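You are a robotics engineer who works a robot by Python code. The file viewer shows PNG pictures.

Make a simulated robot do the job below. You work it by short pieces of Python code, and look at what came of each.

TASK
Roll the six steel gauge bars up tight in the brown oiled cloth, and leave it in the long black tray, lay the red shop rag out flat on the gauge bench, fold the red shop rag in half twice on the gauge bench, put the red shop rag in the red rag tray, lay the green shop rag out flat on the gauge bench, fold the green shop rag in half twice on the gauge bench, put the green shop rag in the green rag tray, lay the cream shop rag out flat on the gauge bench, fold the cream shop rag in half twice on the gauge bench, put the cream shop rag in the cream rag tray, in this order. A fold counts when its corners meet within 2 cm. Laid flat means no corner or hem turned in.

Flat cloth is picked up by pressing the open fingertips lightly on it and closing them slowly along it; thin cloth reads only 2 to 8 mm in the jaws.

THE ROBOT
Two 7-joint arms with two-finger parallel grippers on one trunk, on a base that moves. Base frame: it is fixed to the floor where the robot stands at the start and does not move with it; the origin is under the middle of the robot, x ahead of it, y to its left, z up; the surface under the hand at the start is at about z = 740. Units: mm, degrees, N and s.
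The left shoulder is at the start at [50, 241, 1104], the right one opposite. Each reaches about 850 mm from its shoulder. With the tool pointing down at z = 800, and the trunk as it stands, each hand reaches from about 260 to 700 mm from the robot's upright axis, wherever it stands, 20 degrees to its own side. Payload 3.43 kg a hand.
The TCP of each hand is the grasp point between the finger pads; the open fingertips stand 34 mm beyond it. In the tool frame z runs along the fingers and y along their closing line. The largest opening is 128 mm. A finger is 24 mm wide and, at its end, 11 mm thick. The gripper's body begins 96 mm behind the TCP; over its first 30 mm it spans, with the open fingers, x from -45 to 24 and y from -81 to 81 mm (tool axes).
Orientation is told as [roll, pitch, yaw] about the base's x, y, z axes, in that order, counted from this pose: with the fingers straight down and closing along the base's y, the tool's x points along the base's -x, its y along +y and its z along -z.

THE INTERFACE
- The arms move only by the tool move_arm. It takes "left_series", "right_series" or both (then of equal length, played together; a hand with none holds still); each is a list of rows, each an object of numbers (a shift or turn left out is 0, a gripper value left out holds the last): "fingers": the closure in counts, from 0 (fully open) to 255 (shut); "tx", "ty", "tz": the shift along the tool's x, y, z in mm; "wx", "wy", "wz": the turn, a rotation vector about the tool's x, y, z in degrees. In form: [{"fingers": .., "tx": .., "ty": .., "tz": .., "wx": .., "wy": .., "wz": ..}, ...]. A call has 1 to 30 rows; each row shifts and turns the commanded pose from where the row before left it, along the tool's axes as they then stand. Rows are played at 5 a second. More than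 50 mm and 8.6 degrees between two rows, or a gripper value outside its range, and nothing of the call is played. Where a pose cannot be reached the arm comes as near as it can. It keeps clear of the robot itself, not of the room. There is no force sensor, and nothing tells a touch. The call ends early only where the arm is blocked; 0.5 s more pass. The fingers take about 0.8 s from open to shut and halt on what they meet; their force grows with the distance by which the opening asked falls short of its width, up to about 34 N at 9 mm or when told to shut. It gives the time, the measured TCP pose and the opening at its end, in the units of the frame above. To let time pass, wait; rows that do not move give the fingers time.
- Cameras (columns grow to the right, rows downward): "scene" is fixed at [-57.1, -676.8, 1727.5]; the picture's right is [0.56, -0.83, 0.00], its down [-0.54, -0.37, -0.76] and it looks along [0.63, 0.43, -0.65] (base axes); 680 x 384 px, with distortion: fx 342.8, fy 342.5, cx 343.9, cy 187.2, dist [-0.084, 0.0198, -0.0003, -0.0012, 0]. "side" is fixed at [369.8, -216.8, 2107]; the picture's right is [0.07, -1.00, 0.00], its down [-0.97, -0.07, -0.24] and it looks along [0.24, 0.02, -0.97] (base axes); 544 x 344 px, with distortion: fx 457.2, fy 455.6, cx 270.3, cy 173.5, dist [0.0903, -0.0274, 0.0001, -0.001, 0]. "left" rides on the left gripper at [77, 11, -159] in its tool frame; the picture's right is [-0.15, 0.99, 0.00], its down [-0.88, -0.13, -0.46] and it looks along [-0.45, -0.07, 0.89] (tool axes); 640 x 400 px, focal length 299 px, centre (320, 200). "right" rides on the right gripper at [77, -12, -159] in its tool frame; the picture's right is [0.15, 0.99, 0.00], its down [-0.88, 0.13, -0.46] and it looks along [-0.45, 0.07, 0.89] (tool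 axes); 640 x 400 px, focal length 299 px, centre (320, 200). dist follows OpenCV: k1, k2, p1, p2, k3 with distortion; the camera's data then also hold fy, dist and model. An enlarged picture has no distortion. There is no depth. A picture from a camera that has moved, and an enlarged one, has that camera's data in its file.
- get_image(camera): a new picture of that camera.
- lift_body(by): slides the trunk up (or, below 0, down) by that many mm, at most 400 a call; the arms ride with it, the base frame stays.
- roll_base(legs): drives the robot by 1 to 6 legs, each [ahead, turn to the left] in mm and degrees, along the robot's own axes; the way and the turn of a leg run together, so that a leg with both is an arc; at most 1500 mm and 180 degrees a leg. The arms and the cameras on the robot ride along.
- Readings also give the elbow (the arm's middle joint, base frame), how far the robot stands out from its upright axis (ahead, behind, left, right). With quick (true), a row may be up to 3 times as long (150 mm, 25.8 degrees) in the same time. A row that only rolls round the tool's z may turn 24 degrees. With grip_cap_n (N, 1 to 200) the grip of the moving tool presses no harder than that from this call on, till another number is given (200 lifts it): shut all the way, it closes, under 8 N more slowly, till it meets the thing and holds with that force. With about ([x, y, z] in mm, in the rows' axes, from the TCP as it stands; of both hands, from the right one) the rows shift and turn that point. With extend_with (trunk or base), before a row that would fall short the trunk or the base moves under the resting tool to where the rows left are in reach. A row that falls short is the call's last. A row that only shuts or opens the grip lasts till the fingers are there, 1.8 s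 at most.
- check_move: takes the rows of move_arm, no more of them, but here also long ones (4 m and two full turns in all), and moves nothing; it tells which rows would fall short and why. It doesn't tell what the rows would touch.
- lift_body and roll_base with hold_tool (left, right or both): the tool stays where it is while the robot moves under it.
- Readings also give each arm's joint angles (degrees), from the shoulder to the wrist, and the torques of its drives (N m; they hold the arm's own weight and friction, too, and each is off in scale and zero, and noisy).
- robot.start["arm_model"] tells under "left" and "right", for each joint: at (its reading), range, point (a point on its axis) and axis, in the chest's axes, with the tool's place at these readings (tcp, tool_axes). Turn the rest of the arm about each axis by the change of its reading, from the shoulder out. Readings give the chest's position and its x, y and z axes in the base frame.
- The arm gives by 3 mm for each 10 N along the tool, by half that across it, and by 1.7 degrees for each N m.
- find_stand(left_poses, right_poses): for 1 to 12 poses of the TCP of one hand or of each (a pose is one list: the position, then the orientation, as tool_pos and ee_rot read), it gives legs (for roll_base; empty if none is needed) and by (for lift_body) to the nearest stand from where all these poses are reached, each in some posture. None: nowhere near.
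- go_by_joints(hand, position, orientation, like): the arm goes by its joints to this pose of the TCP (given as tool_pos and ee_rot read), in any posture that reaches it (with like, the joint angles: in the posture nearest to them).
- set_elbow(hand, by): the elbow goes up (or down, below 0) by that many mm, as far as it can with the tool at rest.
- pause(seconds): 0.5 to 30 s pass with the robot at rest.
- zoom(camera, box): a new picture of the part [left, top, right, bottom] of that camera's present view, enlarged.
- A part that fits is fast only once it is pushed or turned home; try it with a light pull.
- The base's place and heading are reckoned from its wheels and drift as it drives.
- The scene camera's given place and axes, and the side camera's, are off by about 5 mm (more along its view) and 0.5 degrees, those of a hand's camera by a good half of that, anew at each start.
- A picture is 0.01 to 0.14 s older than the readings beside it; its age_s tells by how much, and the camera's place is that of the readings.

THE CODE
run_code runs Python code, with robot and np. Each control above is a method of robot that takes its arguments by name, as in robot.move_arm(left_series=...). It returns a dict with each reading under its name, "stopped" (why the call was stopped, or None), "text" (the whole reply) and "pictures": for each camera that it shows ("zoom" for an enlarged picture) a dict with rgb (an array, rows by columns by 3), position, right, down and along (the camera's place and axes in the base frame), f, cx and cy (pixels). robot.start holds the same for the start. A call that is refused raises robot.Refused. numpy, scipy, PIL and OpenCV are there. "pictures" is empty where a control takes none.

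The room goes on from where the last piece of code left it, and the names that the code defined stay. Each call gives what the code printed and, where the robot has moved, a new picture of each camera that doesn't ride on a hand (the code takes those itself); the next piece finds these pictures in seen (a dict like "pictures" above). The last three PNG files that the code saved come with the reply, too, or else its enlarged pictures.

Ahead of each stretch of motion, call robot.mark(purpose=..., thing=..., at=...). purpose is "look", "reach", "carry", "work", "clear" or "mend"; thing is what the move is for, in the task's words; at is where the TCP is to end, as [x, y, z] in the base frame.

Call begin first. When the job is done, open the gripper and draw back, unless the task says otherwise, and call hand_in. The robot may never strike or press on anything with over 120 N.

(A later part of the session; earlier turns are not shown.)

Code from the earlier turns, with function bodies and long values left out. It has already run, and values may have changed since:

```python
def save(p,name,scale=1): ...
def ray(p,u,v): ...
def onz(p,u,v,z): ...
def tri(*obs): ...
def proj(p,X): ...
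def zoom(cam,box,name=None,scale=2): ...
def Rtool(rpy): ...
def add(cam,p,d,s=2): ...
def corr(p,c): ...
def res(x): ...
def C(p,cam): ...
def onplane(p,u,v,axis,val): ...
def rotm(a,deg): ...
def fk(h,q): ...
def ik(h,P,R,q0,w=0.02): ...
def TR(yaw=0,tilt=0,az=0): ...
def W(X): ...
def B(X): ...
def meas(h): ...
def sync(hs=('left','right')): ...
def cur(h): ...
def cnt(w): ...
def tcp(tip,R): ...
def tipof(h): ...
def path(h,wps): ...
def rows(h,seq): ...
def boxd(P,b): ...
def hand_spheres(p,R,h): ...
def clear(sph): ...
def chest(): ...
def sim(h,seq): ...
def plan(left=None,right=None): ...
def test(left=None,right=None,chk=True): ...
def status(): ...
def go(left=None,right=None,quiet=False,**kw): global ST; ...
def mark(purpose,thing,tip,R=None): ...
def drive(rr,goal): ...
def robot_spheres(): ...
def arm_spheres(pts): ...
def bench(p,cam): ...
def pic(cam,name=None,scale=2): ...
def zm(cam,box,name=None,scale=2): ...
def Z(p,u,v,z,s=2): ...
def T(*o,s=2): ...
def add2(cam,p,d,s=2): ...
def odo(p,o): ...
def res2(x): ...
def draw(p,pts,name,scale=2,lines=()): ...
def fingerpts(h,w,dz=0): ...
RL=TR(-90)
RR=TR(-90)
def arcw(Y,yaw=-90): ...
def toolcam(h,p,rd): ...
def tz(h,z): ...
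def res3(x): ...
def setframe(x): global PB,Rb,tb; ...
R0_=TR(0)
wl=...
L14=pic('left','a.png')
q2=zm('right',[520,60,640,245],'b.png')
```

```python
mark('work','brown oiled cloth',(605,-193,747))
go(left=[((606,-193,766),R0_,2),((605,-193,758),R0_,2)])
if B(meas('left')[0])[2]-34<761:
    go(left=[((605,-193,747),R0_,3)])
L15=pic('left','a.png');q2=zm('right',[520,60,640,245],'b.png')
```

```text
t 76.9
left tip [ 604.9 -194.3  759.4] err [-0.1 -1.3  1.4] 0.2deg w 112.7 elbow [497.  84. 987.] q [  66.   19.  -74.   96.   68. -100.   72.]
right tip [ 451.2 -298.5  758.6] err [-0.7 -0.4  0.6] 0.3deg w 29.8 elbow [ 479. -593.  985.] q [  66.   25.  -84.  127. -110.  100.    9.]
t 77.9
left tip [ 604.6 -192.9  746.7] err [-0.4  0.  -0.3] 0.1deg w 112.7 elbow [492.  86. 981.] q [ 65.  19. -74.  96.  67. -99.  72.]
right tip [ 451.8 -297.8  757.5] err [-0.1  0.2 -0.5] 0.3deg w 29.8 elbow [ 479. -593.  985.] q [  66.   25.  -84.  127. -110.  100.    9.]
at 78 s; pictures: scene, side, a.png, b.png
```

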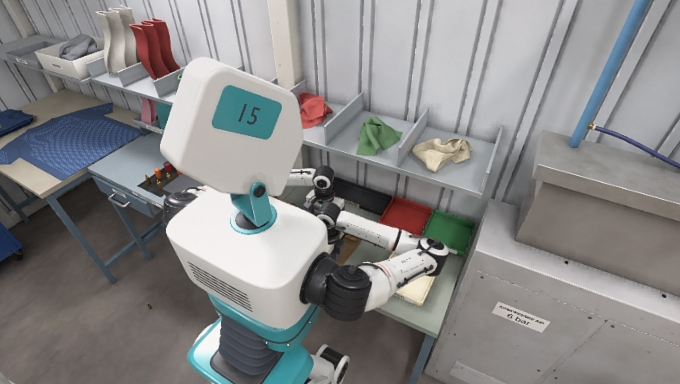

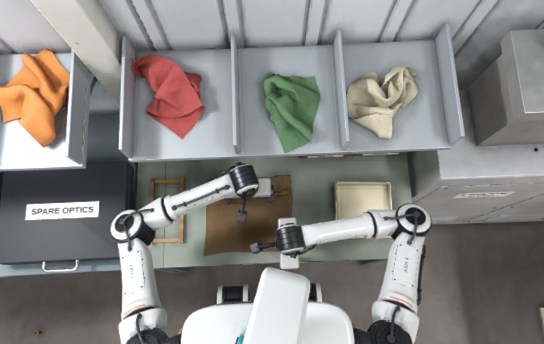

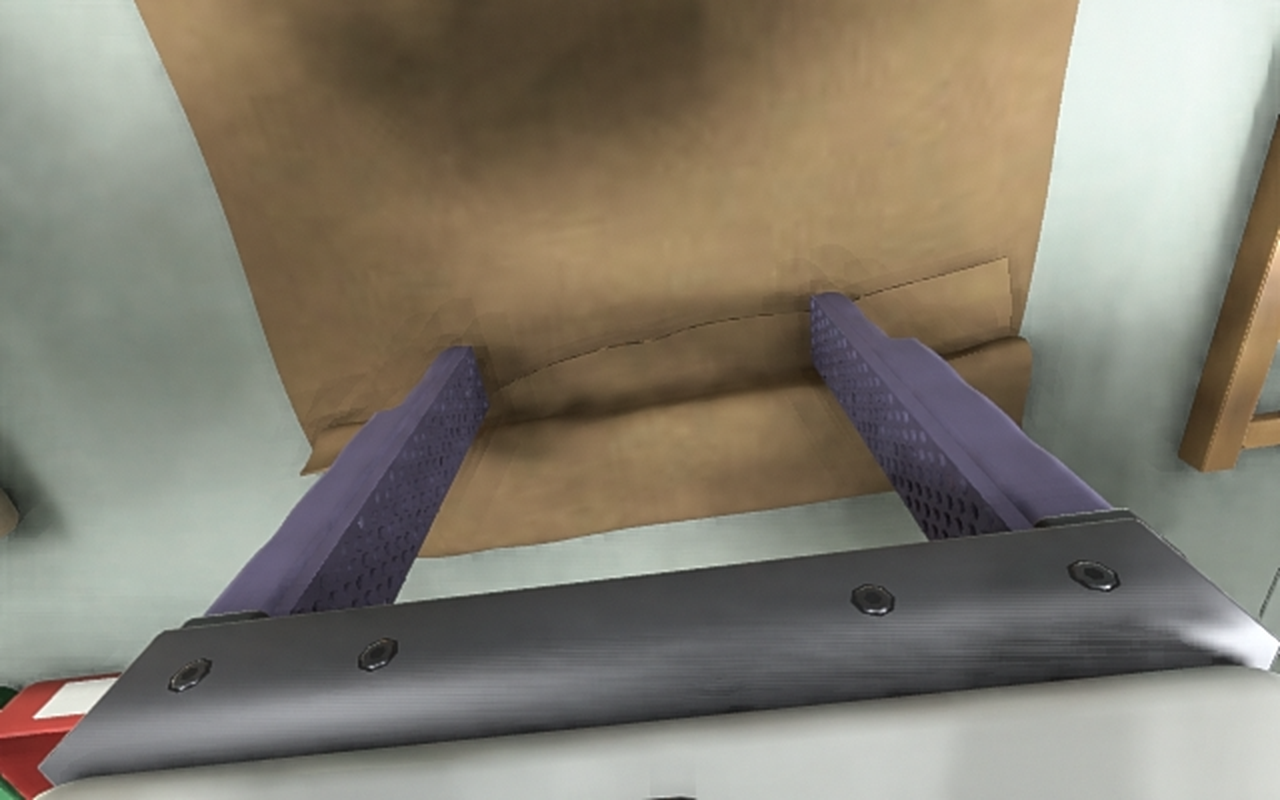

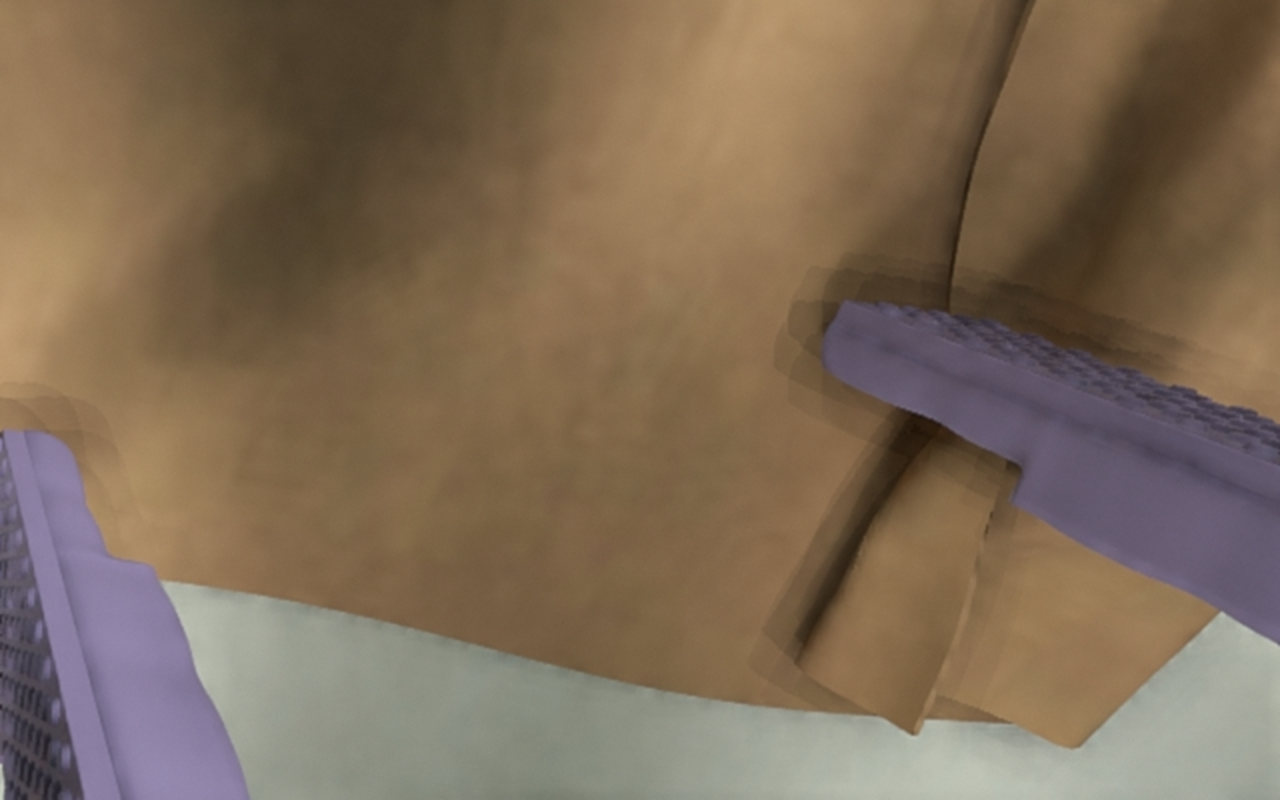

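```python
XL,XR=455.5,452.5;YL,YR=-77.,-297.
wl=[((585,-185,762),R0_,2),((520,-120,766),TR(-50),6,30),((XL,YL,752),RL,6),((XL,YL,739.5),RL,4)]
wr=[((XR,YR,756),RR,14),((XR,YR,739.5),RR,4)]
test(left=wl,right=wr)
mark('reach','brown oiled cloth',(XL,YL,739.5))
go(left=wl,right=wr)
L16=pic('left','a.png');R16=pic('right','b.png');q3=zm('side',[190,150,310,226],'c.png')
```

```text
sim left ik err 0.0 clearance (47, 'shelf', 8, 0) q end [ 63.  49. -84. 136.  67. -93.  -4.] j4 99.0 137.0 |j6| 101.0 |j7| 75.0
 sim right ik err 0.0 clearance (81, 'compr', 19, 0) q end [  64.   25.  -86.  126. -113.   98.    8.] j4 126.0 127.0 |j6| 100.0 |j7| 9.0
  left 18 rows, max step 17.1 mm 8.3 deg
  right 18 rows, max step 5.5 mm 0.0 deg
  hand-hand gap (23, 2)
   every row is in reach
t 81.9
left tip [456.6 -77.5 741.6] err [ 1.1 -0.4  2.1] 0.3deg w 30.2 elbow [ 415.  217. 1003.] q [ 63.  49. -83. 136.  68. -93.  -4.]
right tip [ 452.8 -295.6  741.5] err [0.4 1.4 2. ] 0.2deg w 29.4 elbow [ 478. -597.  976.] q [  64.   25.  -86.  126. -113.   98.    8.]
at 82 s; pictures: scene, side, a.png, b.png, c.png
```

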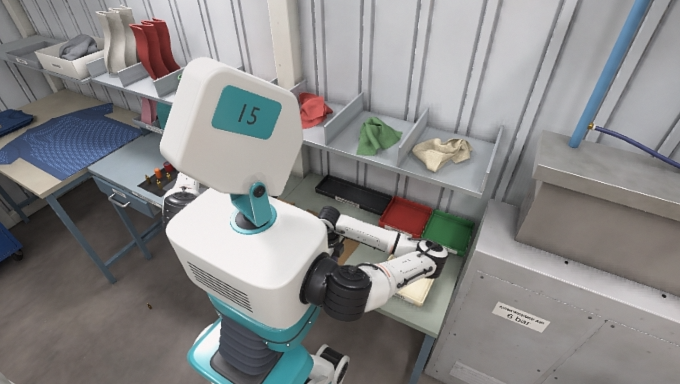

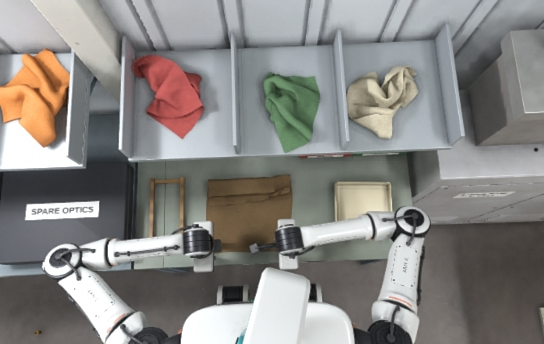

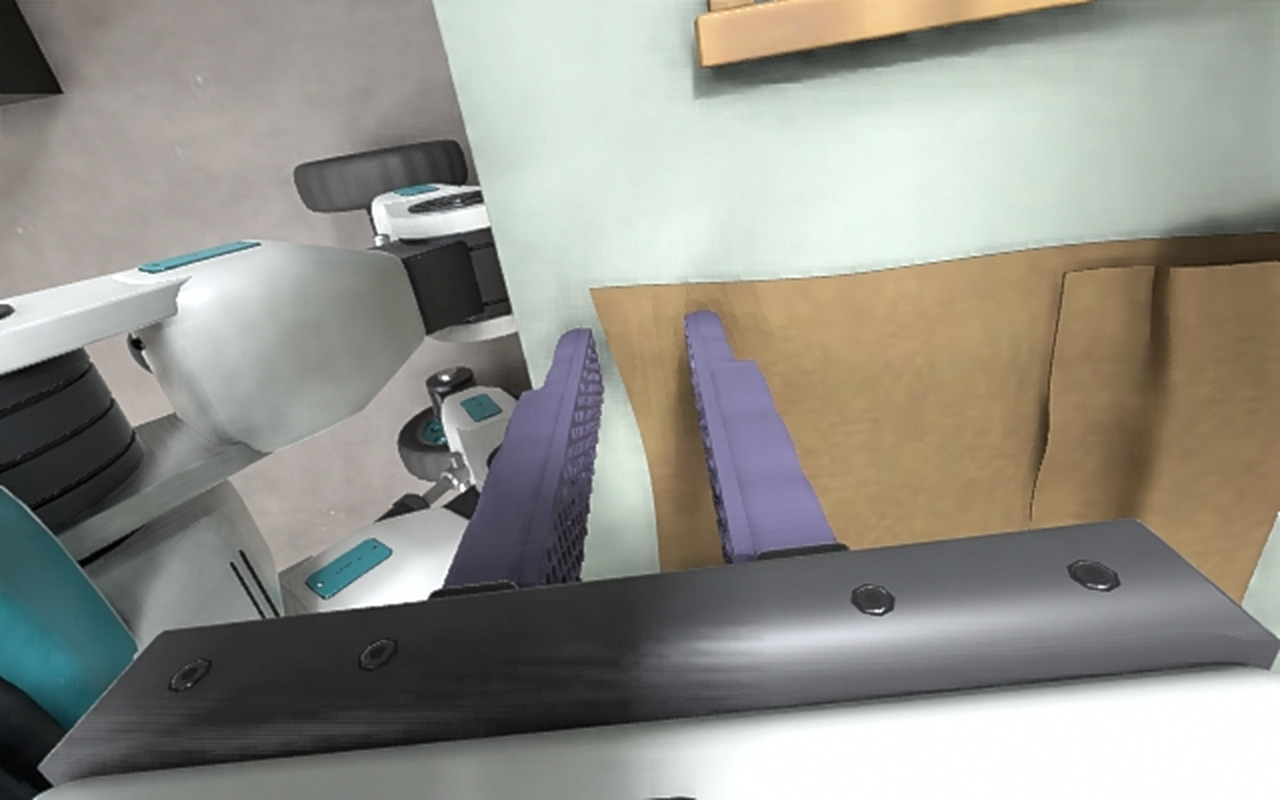

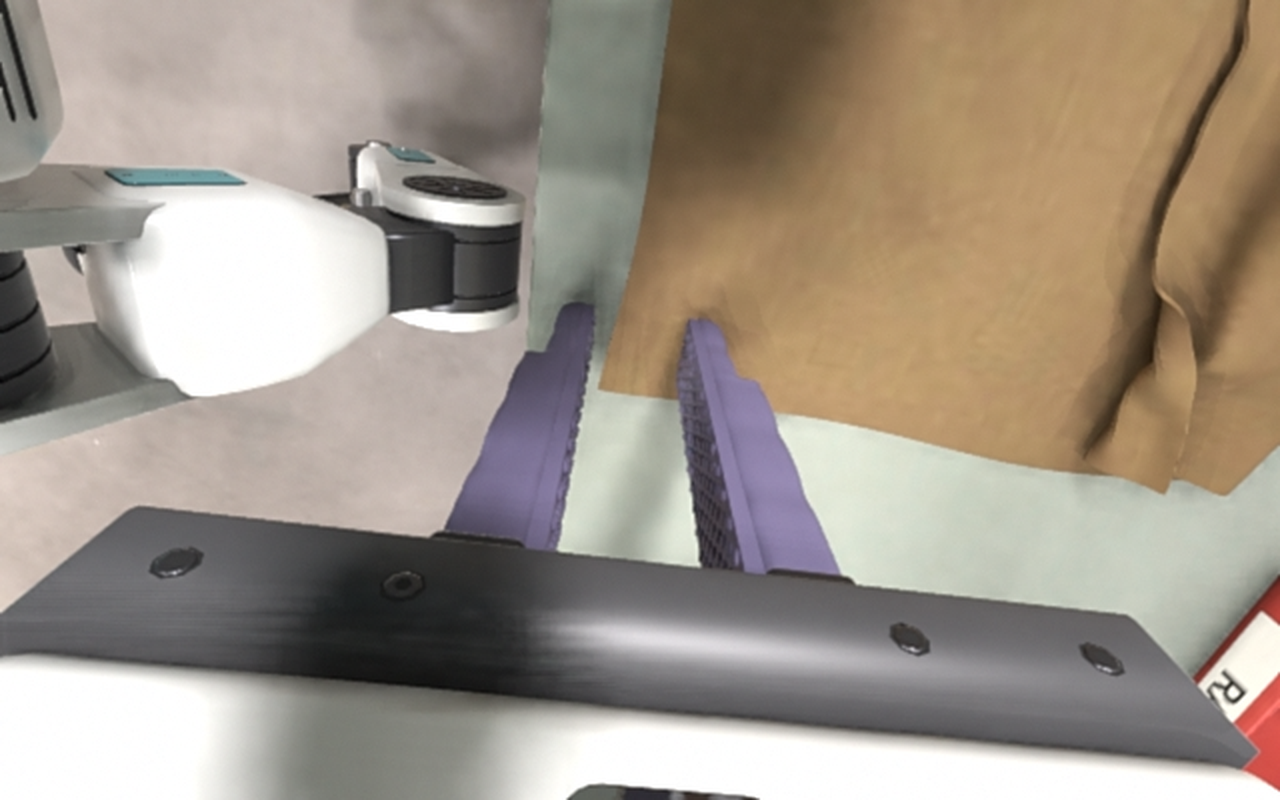

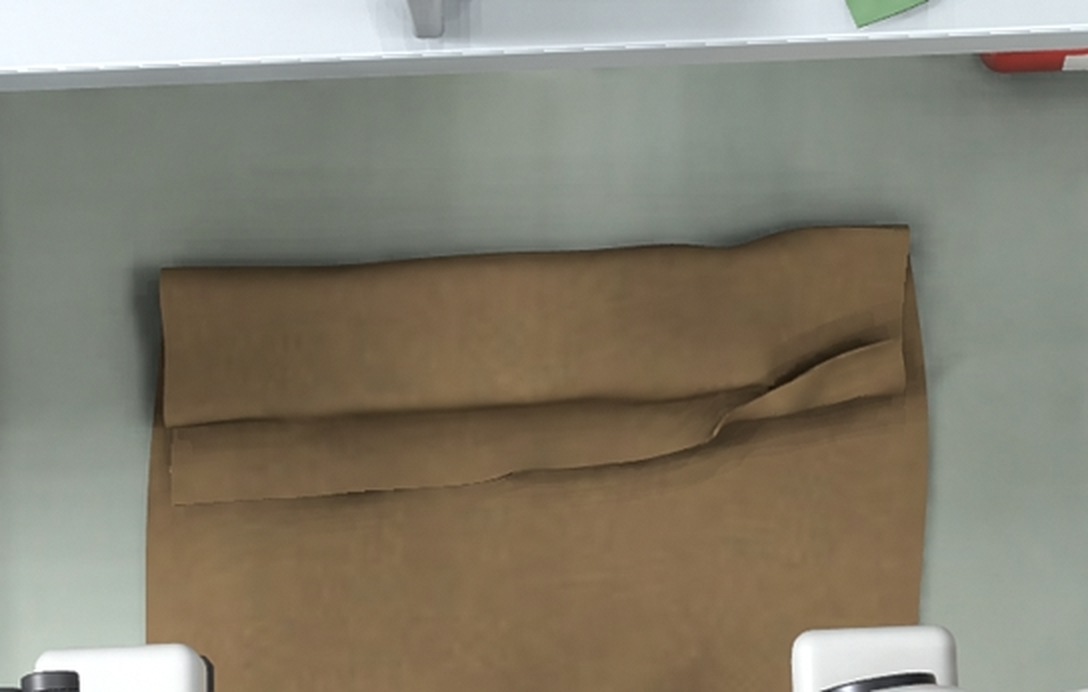

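```python
mark('work','brown oiled cloth',(XL+13.5,YL,739.5))
go(left=[((XL+13.5,YL,739.5),RL,5,[24,18,12,6,0]),(None,None,2)],right=[((XR+13.5,YR,739.5),RR,5,[24,18,12,6,0]),(None,None,2)])
q4=zm('left',[270,115,370,195],'a.png');q5=zm('right',[270,105,370,215],'b.png')
```

```text
t 83.5
left tip [468.2 -77.5 741.6] err [-0.8 -0.6  2.1] 0.2deg w 2.1 elbow [ 421.  216. 1007.] q [ 63.  48. -83. 134.  68. -93.  -6.]
right tip [ 464.1 -296.9  740.7] err [-1.8  0.2  1.2] 0.3deg w 2.4 elbow [ 478. -596.  978.] q [  65.   25.  -85.  124. -112.   97.    6.]
at 84 s; pictures: scene, side, a.png, b.png
```

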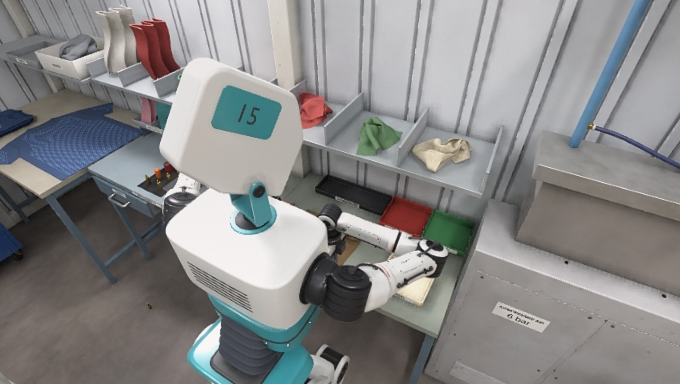

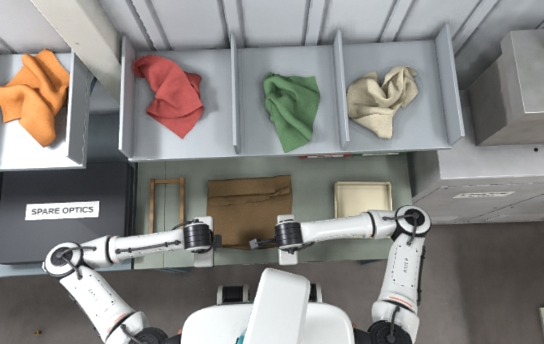

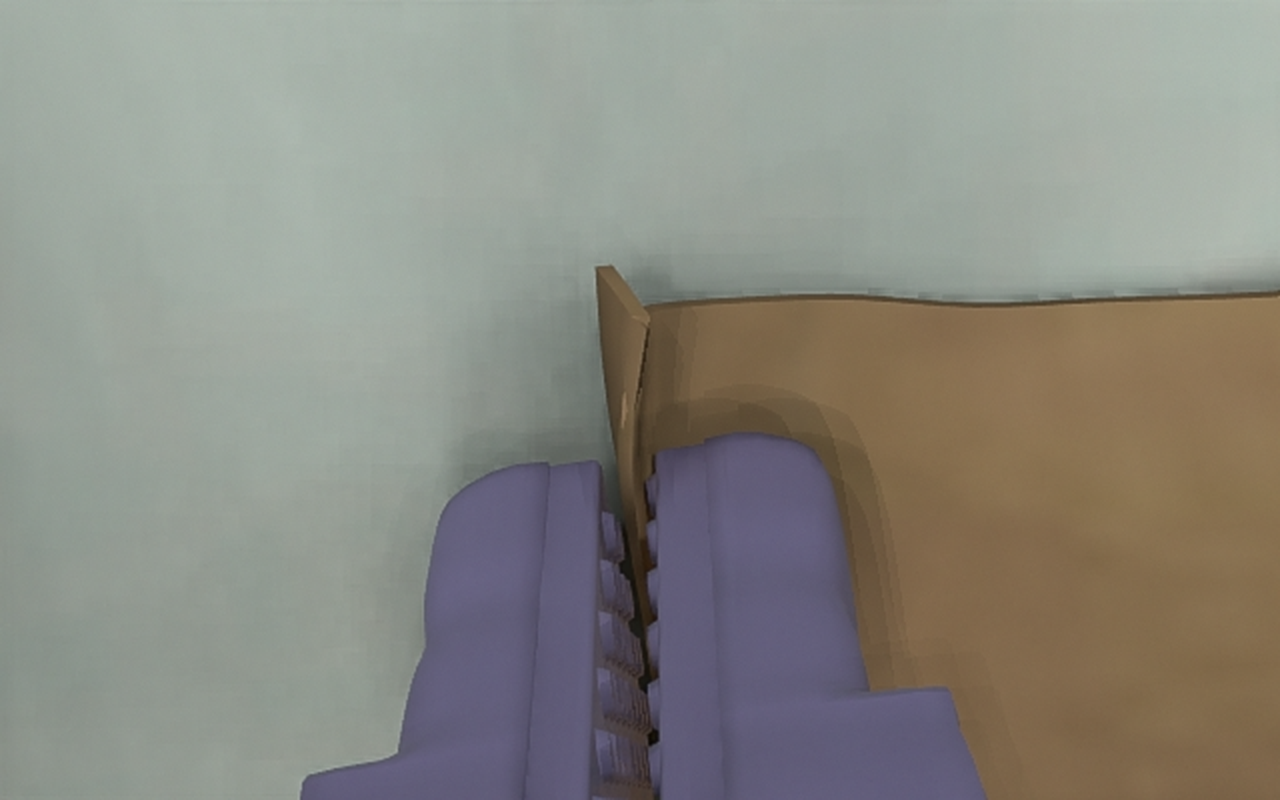

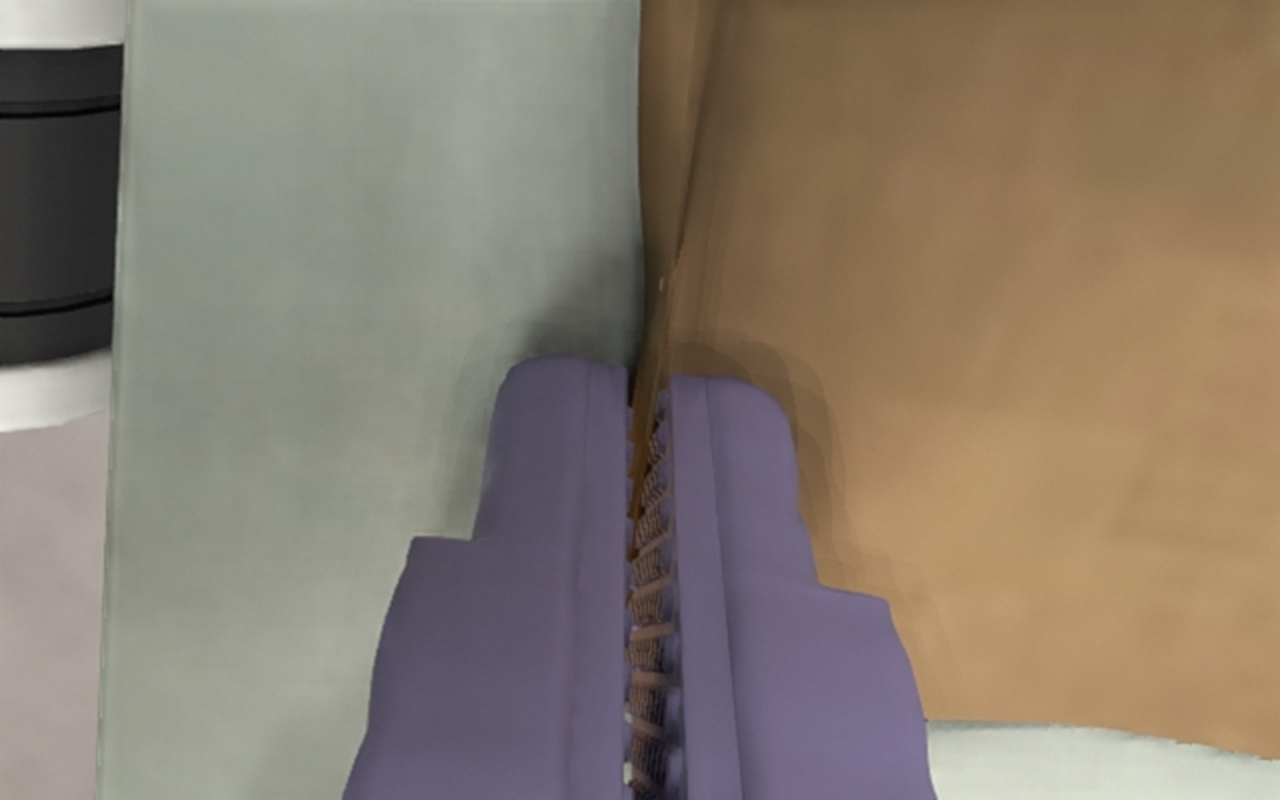

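```python
def arc2(Y0,Y1): return [((482,Y0,772),None,3),((545,Y0,805),None,4),((620,Y1,782),None,4),((690,Y1,779),None,4),((738,Y1,764),None,5)]
wl,wr=arc2(YL,YL-2),arc2(YR,YR-1)
test(left=wl,right=wr)
```

```text
sim left ik err 0.0 clearance (12, 'shelf', 8, 11) q end [ 76.  25. -78.  68.  76. -91. -48.] j4 68.0 134.0 |j6| 98.0 |j7| 48.0
 sim right ik err 0.0 clearance (12, 'shelf', 8, 11) q end [  77.    7.  -79.   56. -106.   91.  -43.] j4 56.0 123.0 |j6| 101.0 |j7| 43.0
  left 20 rows, max step 20.8 mm 0.0 deg
  right 20 rows, max step 20.8 mm 0.0 deg
  hand-hand gap (65, 2)
   every row is in reach
at 84 s; pictures: scene, side
```

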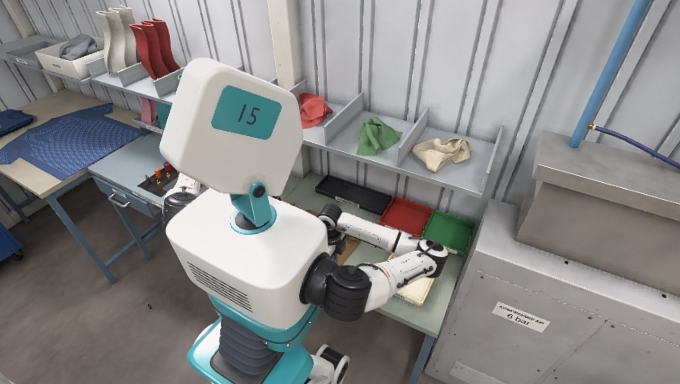

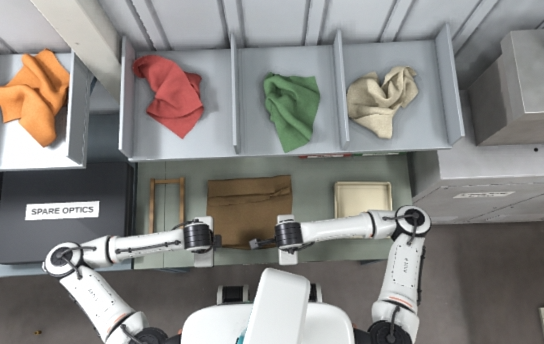

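```python
mark('work','brown oiled cloth',(738,YL,764))
go(left=wl,right=wr)
L17=pic('left','a.png');R17=pic('right','b.png');q3=zm('side',[190,150,310,226],'c.png')
```

```text
t 88.0
left tip [739.  -80.9 764.9] err [ 0.9 -2.   0.9] 0.1deg w 2.1 elbow [ 501.  108. 1033.] q [ 76.  24. -78.  68.  75. -91. -47.]
right tip [ 737.3 -298.   765.4] err [-0.8  0.1  1.4] 0.2deg w 2.4 elbow [ 518. -505. 1044.] q [  79.    8.  -82.   56. -103.   89.  -43.]
at 88 s; pictures: scene, side, a.png, b.png, c.png
```

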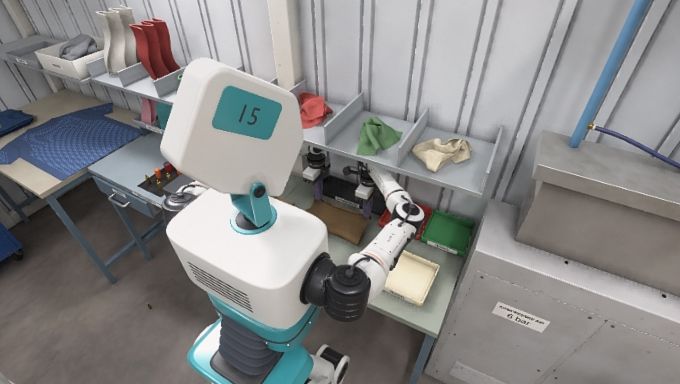

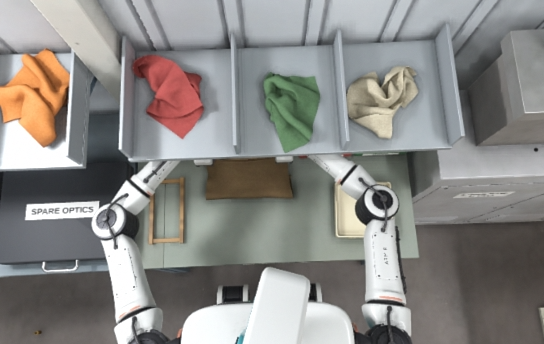

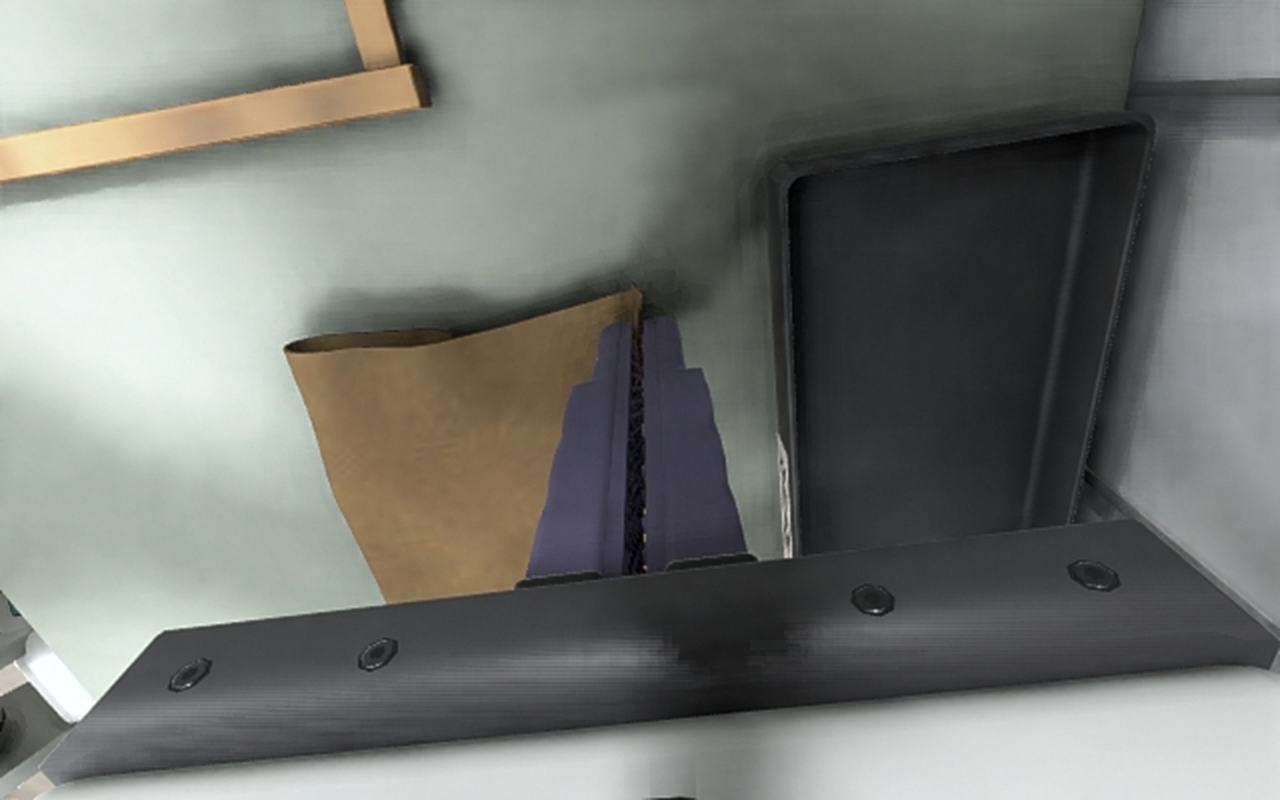

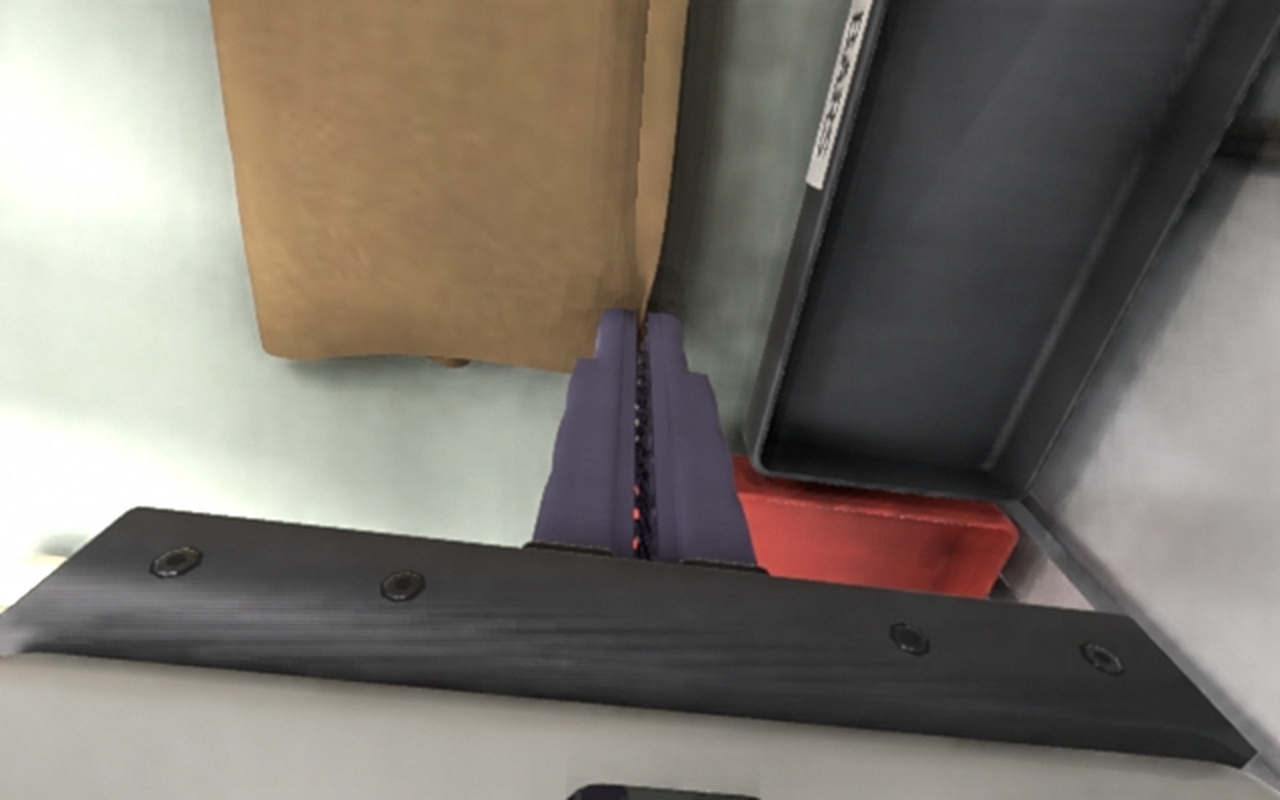

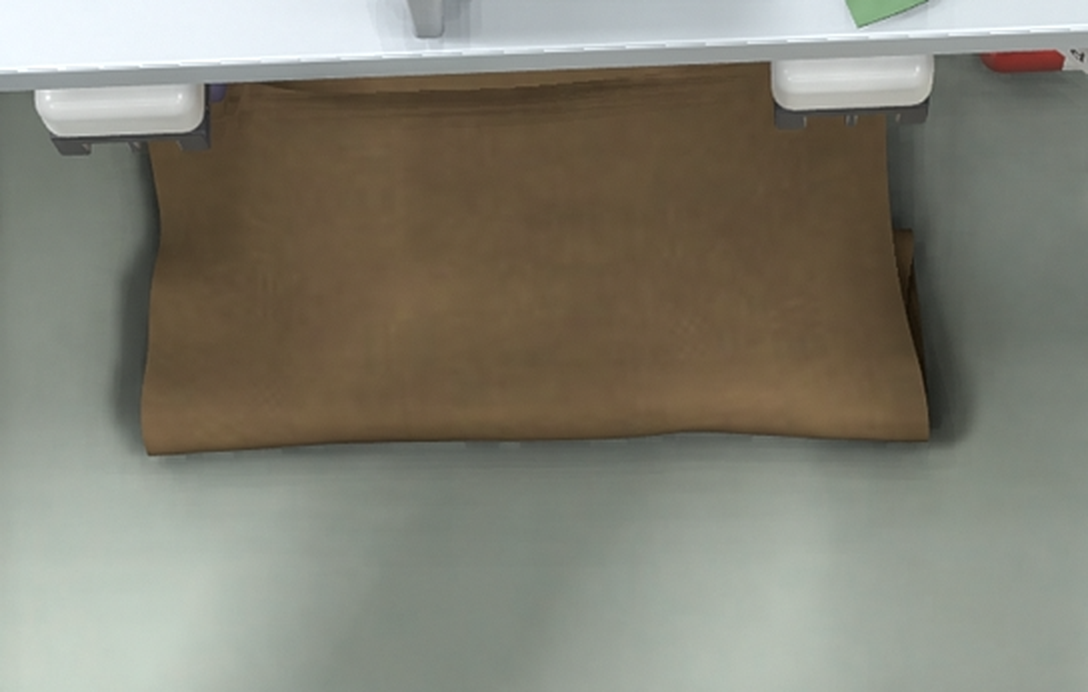

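```python
print('near boundary',[Z(q3,u,v,755) for u,v in[(150,455),(350,443),(540,440),(720,432),(925,440)]])
go(left=[((758,YL-2,759),None,5)],right=[((758,YR-1,759),None,5)])
q3=zm('side',[190,150,310,226],'a.png');qs=zm('scene',[300,190,380,250],'b.png');L17=pic('left','c.png')
```

```text
near boundary [array([608. , -64.5, 755. ]), array([ 609.6, -131.5,  755. ]), array([ 608.2, -195.2,  755. ]), array([ 608.7, -255.5,  755. ]), array([ 603.4, -324. ,  755. ])]
t 89.4
left tip [757.5 -80.3 761.3] err [-0.6 -1.4  2.3] 0.1deg w 2.1 elbow [ 511.   91. 1036.] q [ 76.  21. -77.  60.  75. -90. -52.]
right tip [ 758.  -297.7  758.3] err [ 0.   0.4 -0.7] 0.2deg w 2.4 elbow [ 521. -485. 1049.] q [  79.    4.  -82.   46. -102.   88.  -48.]
at 89 s; pictures: scene, side, a.png, b.png, c.png
```

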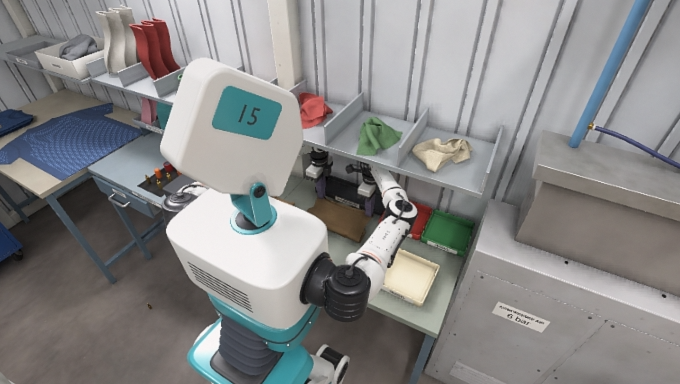

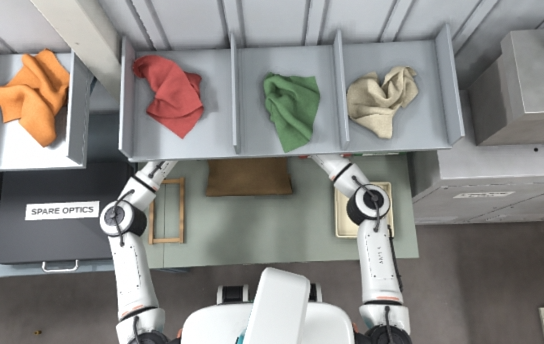

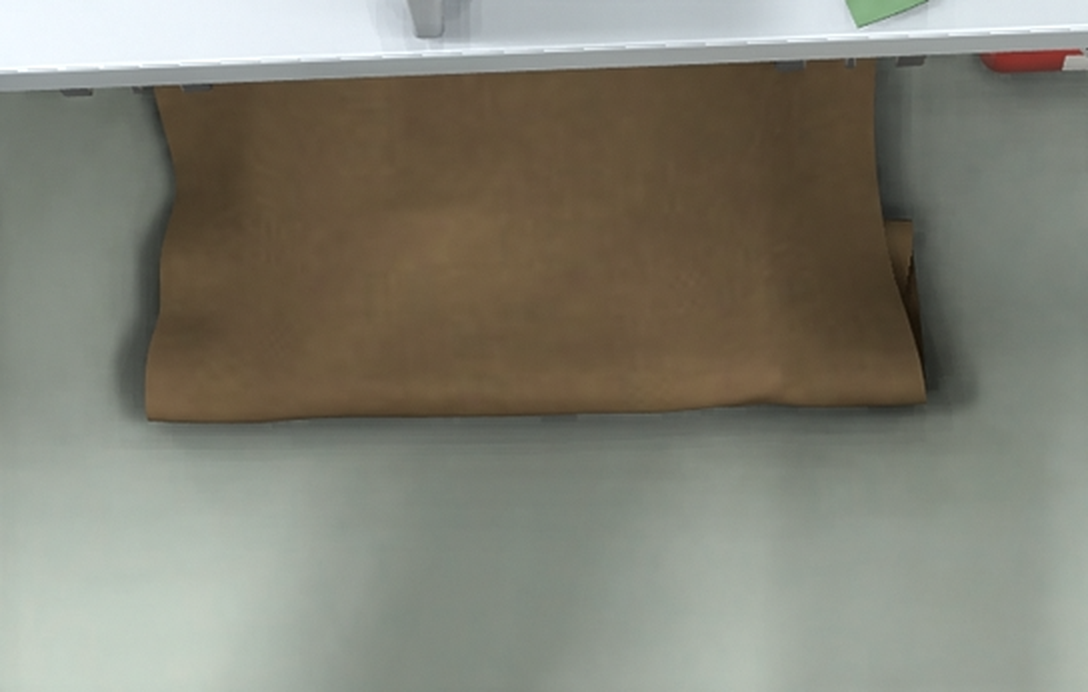

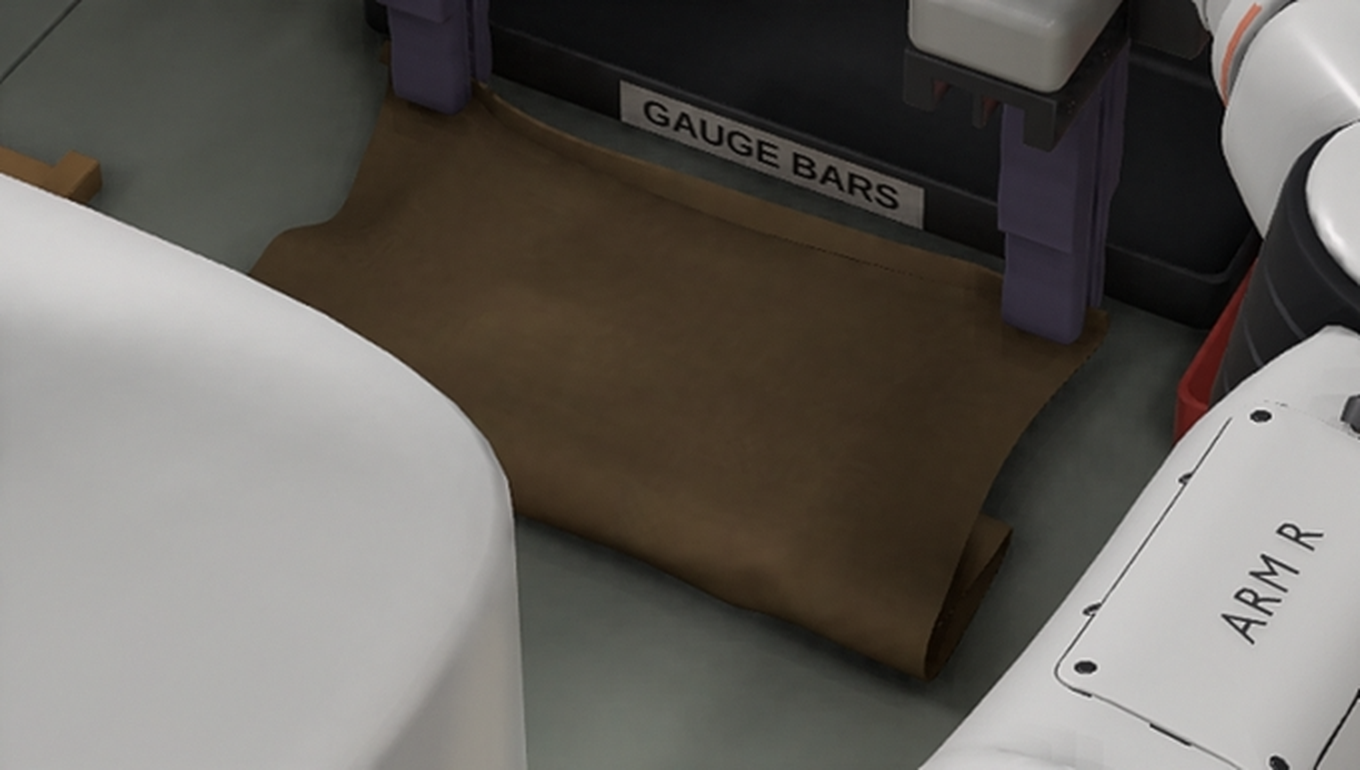

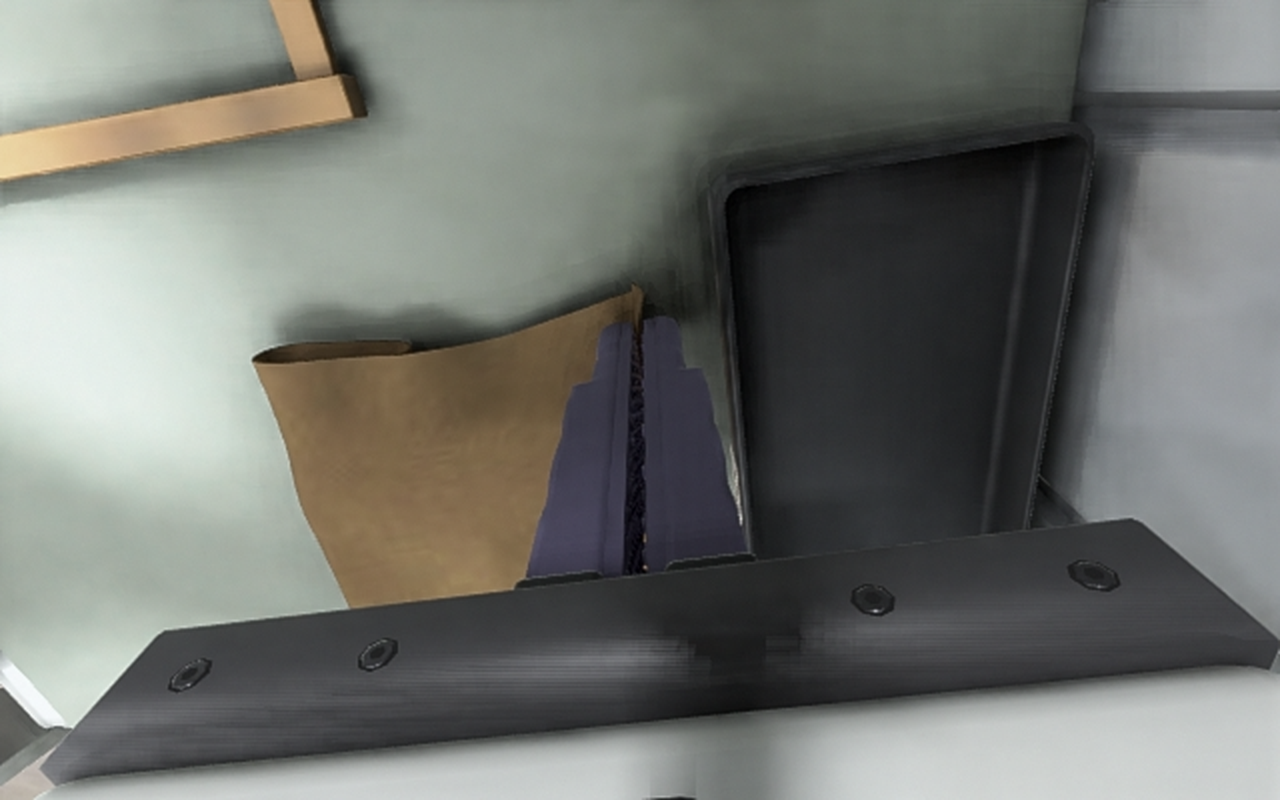

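```python
go(left=[((766,YL-2,754),None,3),((765,YL-2,745),None,2)],right=[((765,YR-1,754),None,3),((764,YR-1,745),None,2)])
q3=zm('side',[190,150,310,226],'a.png')
mark('clear','brown oiled cloth',(765,YL,775))
go(left=[(None,None,1,12),((767,YL-2,760),None,2),((755,YL-6,776),None,2)],right=[(None,None,1,12),((766,YR-1,760),None,2),((750,YR-4,776),None,2)])
qs=zm('scene',[300,190,380,250],'b.png');R17=pic('right','c.png')
print('near boundary',[Z(q3,u,v,755) for u,v in[(540,416)]])
```

```text
t 90.7
left tip [764.5 -80.  745.7] err [-0.5 -1.   0.7] 0.1deg w 2.1 elbow [ 511.   84. 1033.] q [ 76.  19. -79.  56.  76. -88. -54.]
right tip [ 763.8 -297.7  746. ] err [-0.3  0.4  1. ] 0.2deg w 2.4 elbow [ 520. -473. 1042.] q [  78.    2.  -83.   42. -103.   86.  -51.]
t 92.6
left tip [755.8 -81.8 775.8] err [ 0.8  1.2 -0.2] 0.1deg w 12.1 elbow [ 511.   94. 1044.] q [ 78.  21. -78.  62.  76. -91. -51.]
right tip [ 750.7 -301.3  775.7] err [ 0.7 -0.2 -0.3] 0.2deg w 12.5 elbow [ 524. -498. 1056.] q [  80.    6.  -82.   52. -102.   89.  -45.]
near boundary [array([ 616.4, -195.4,  755. ])]
at 93 s; pictures: scene, side, a.png, b.png, c.png
```

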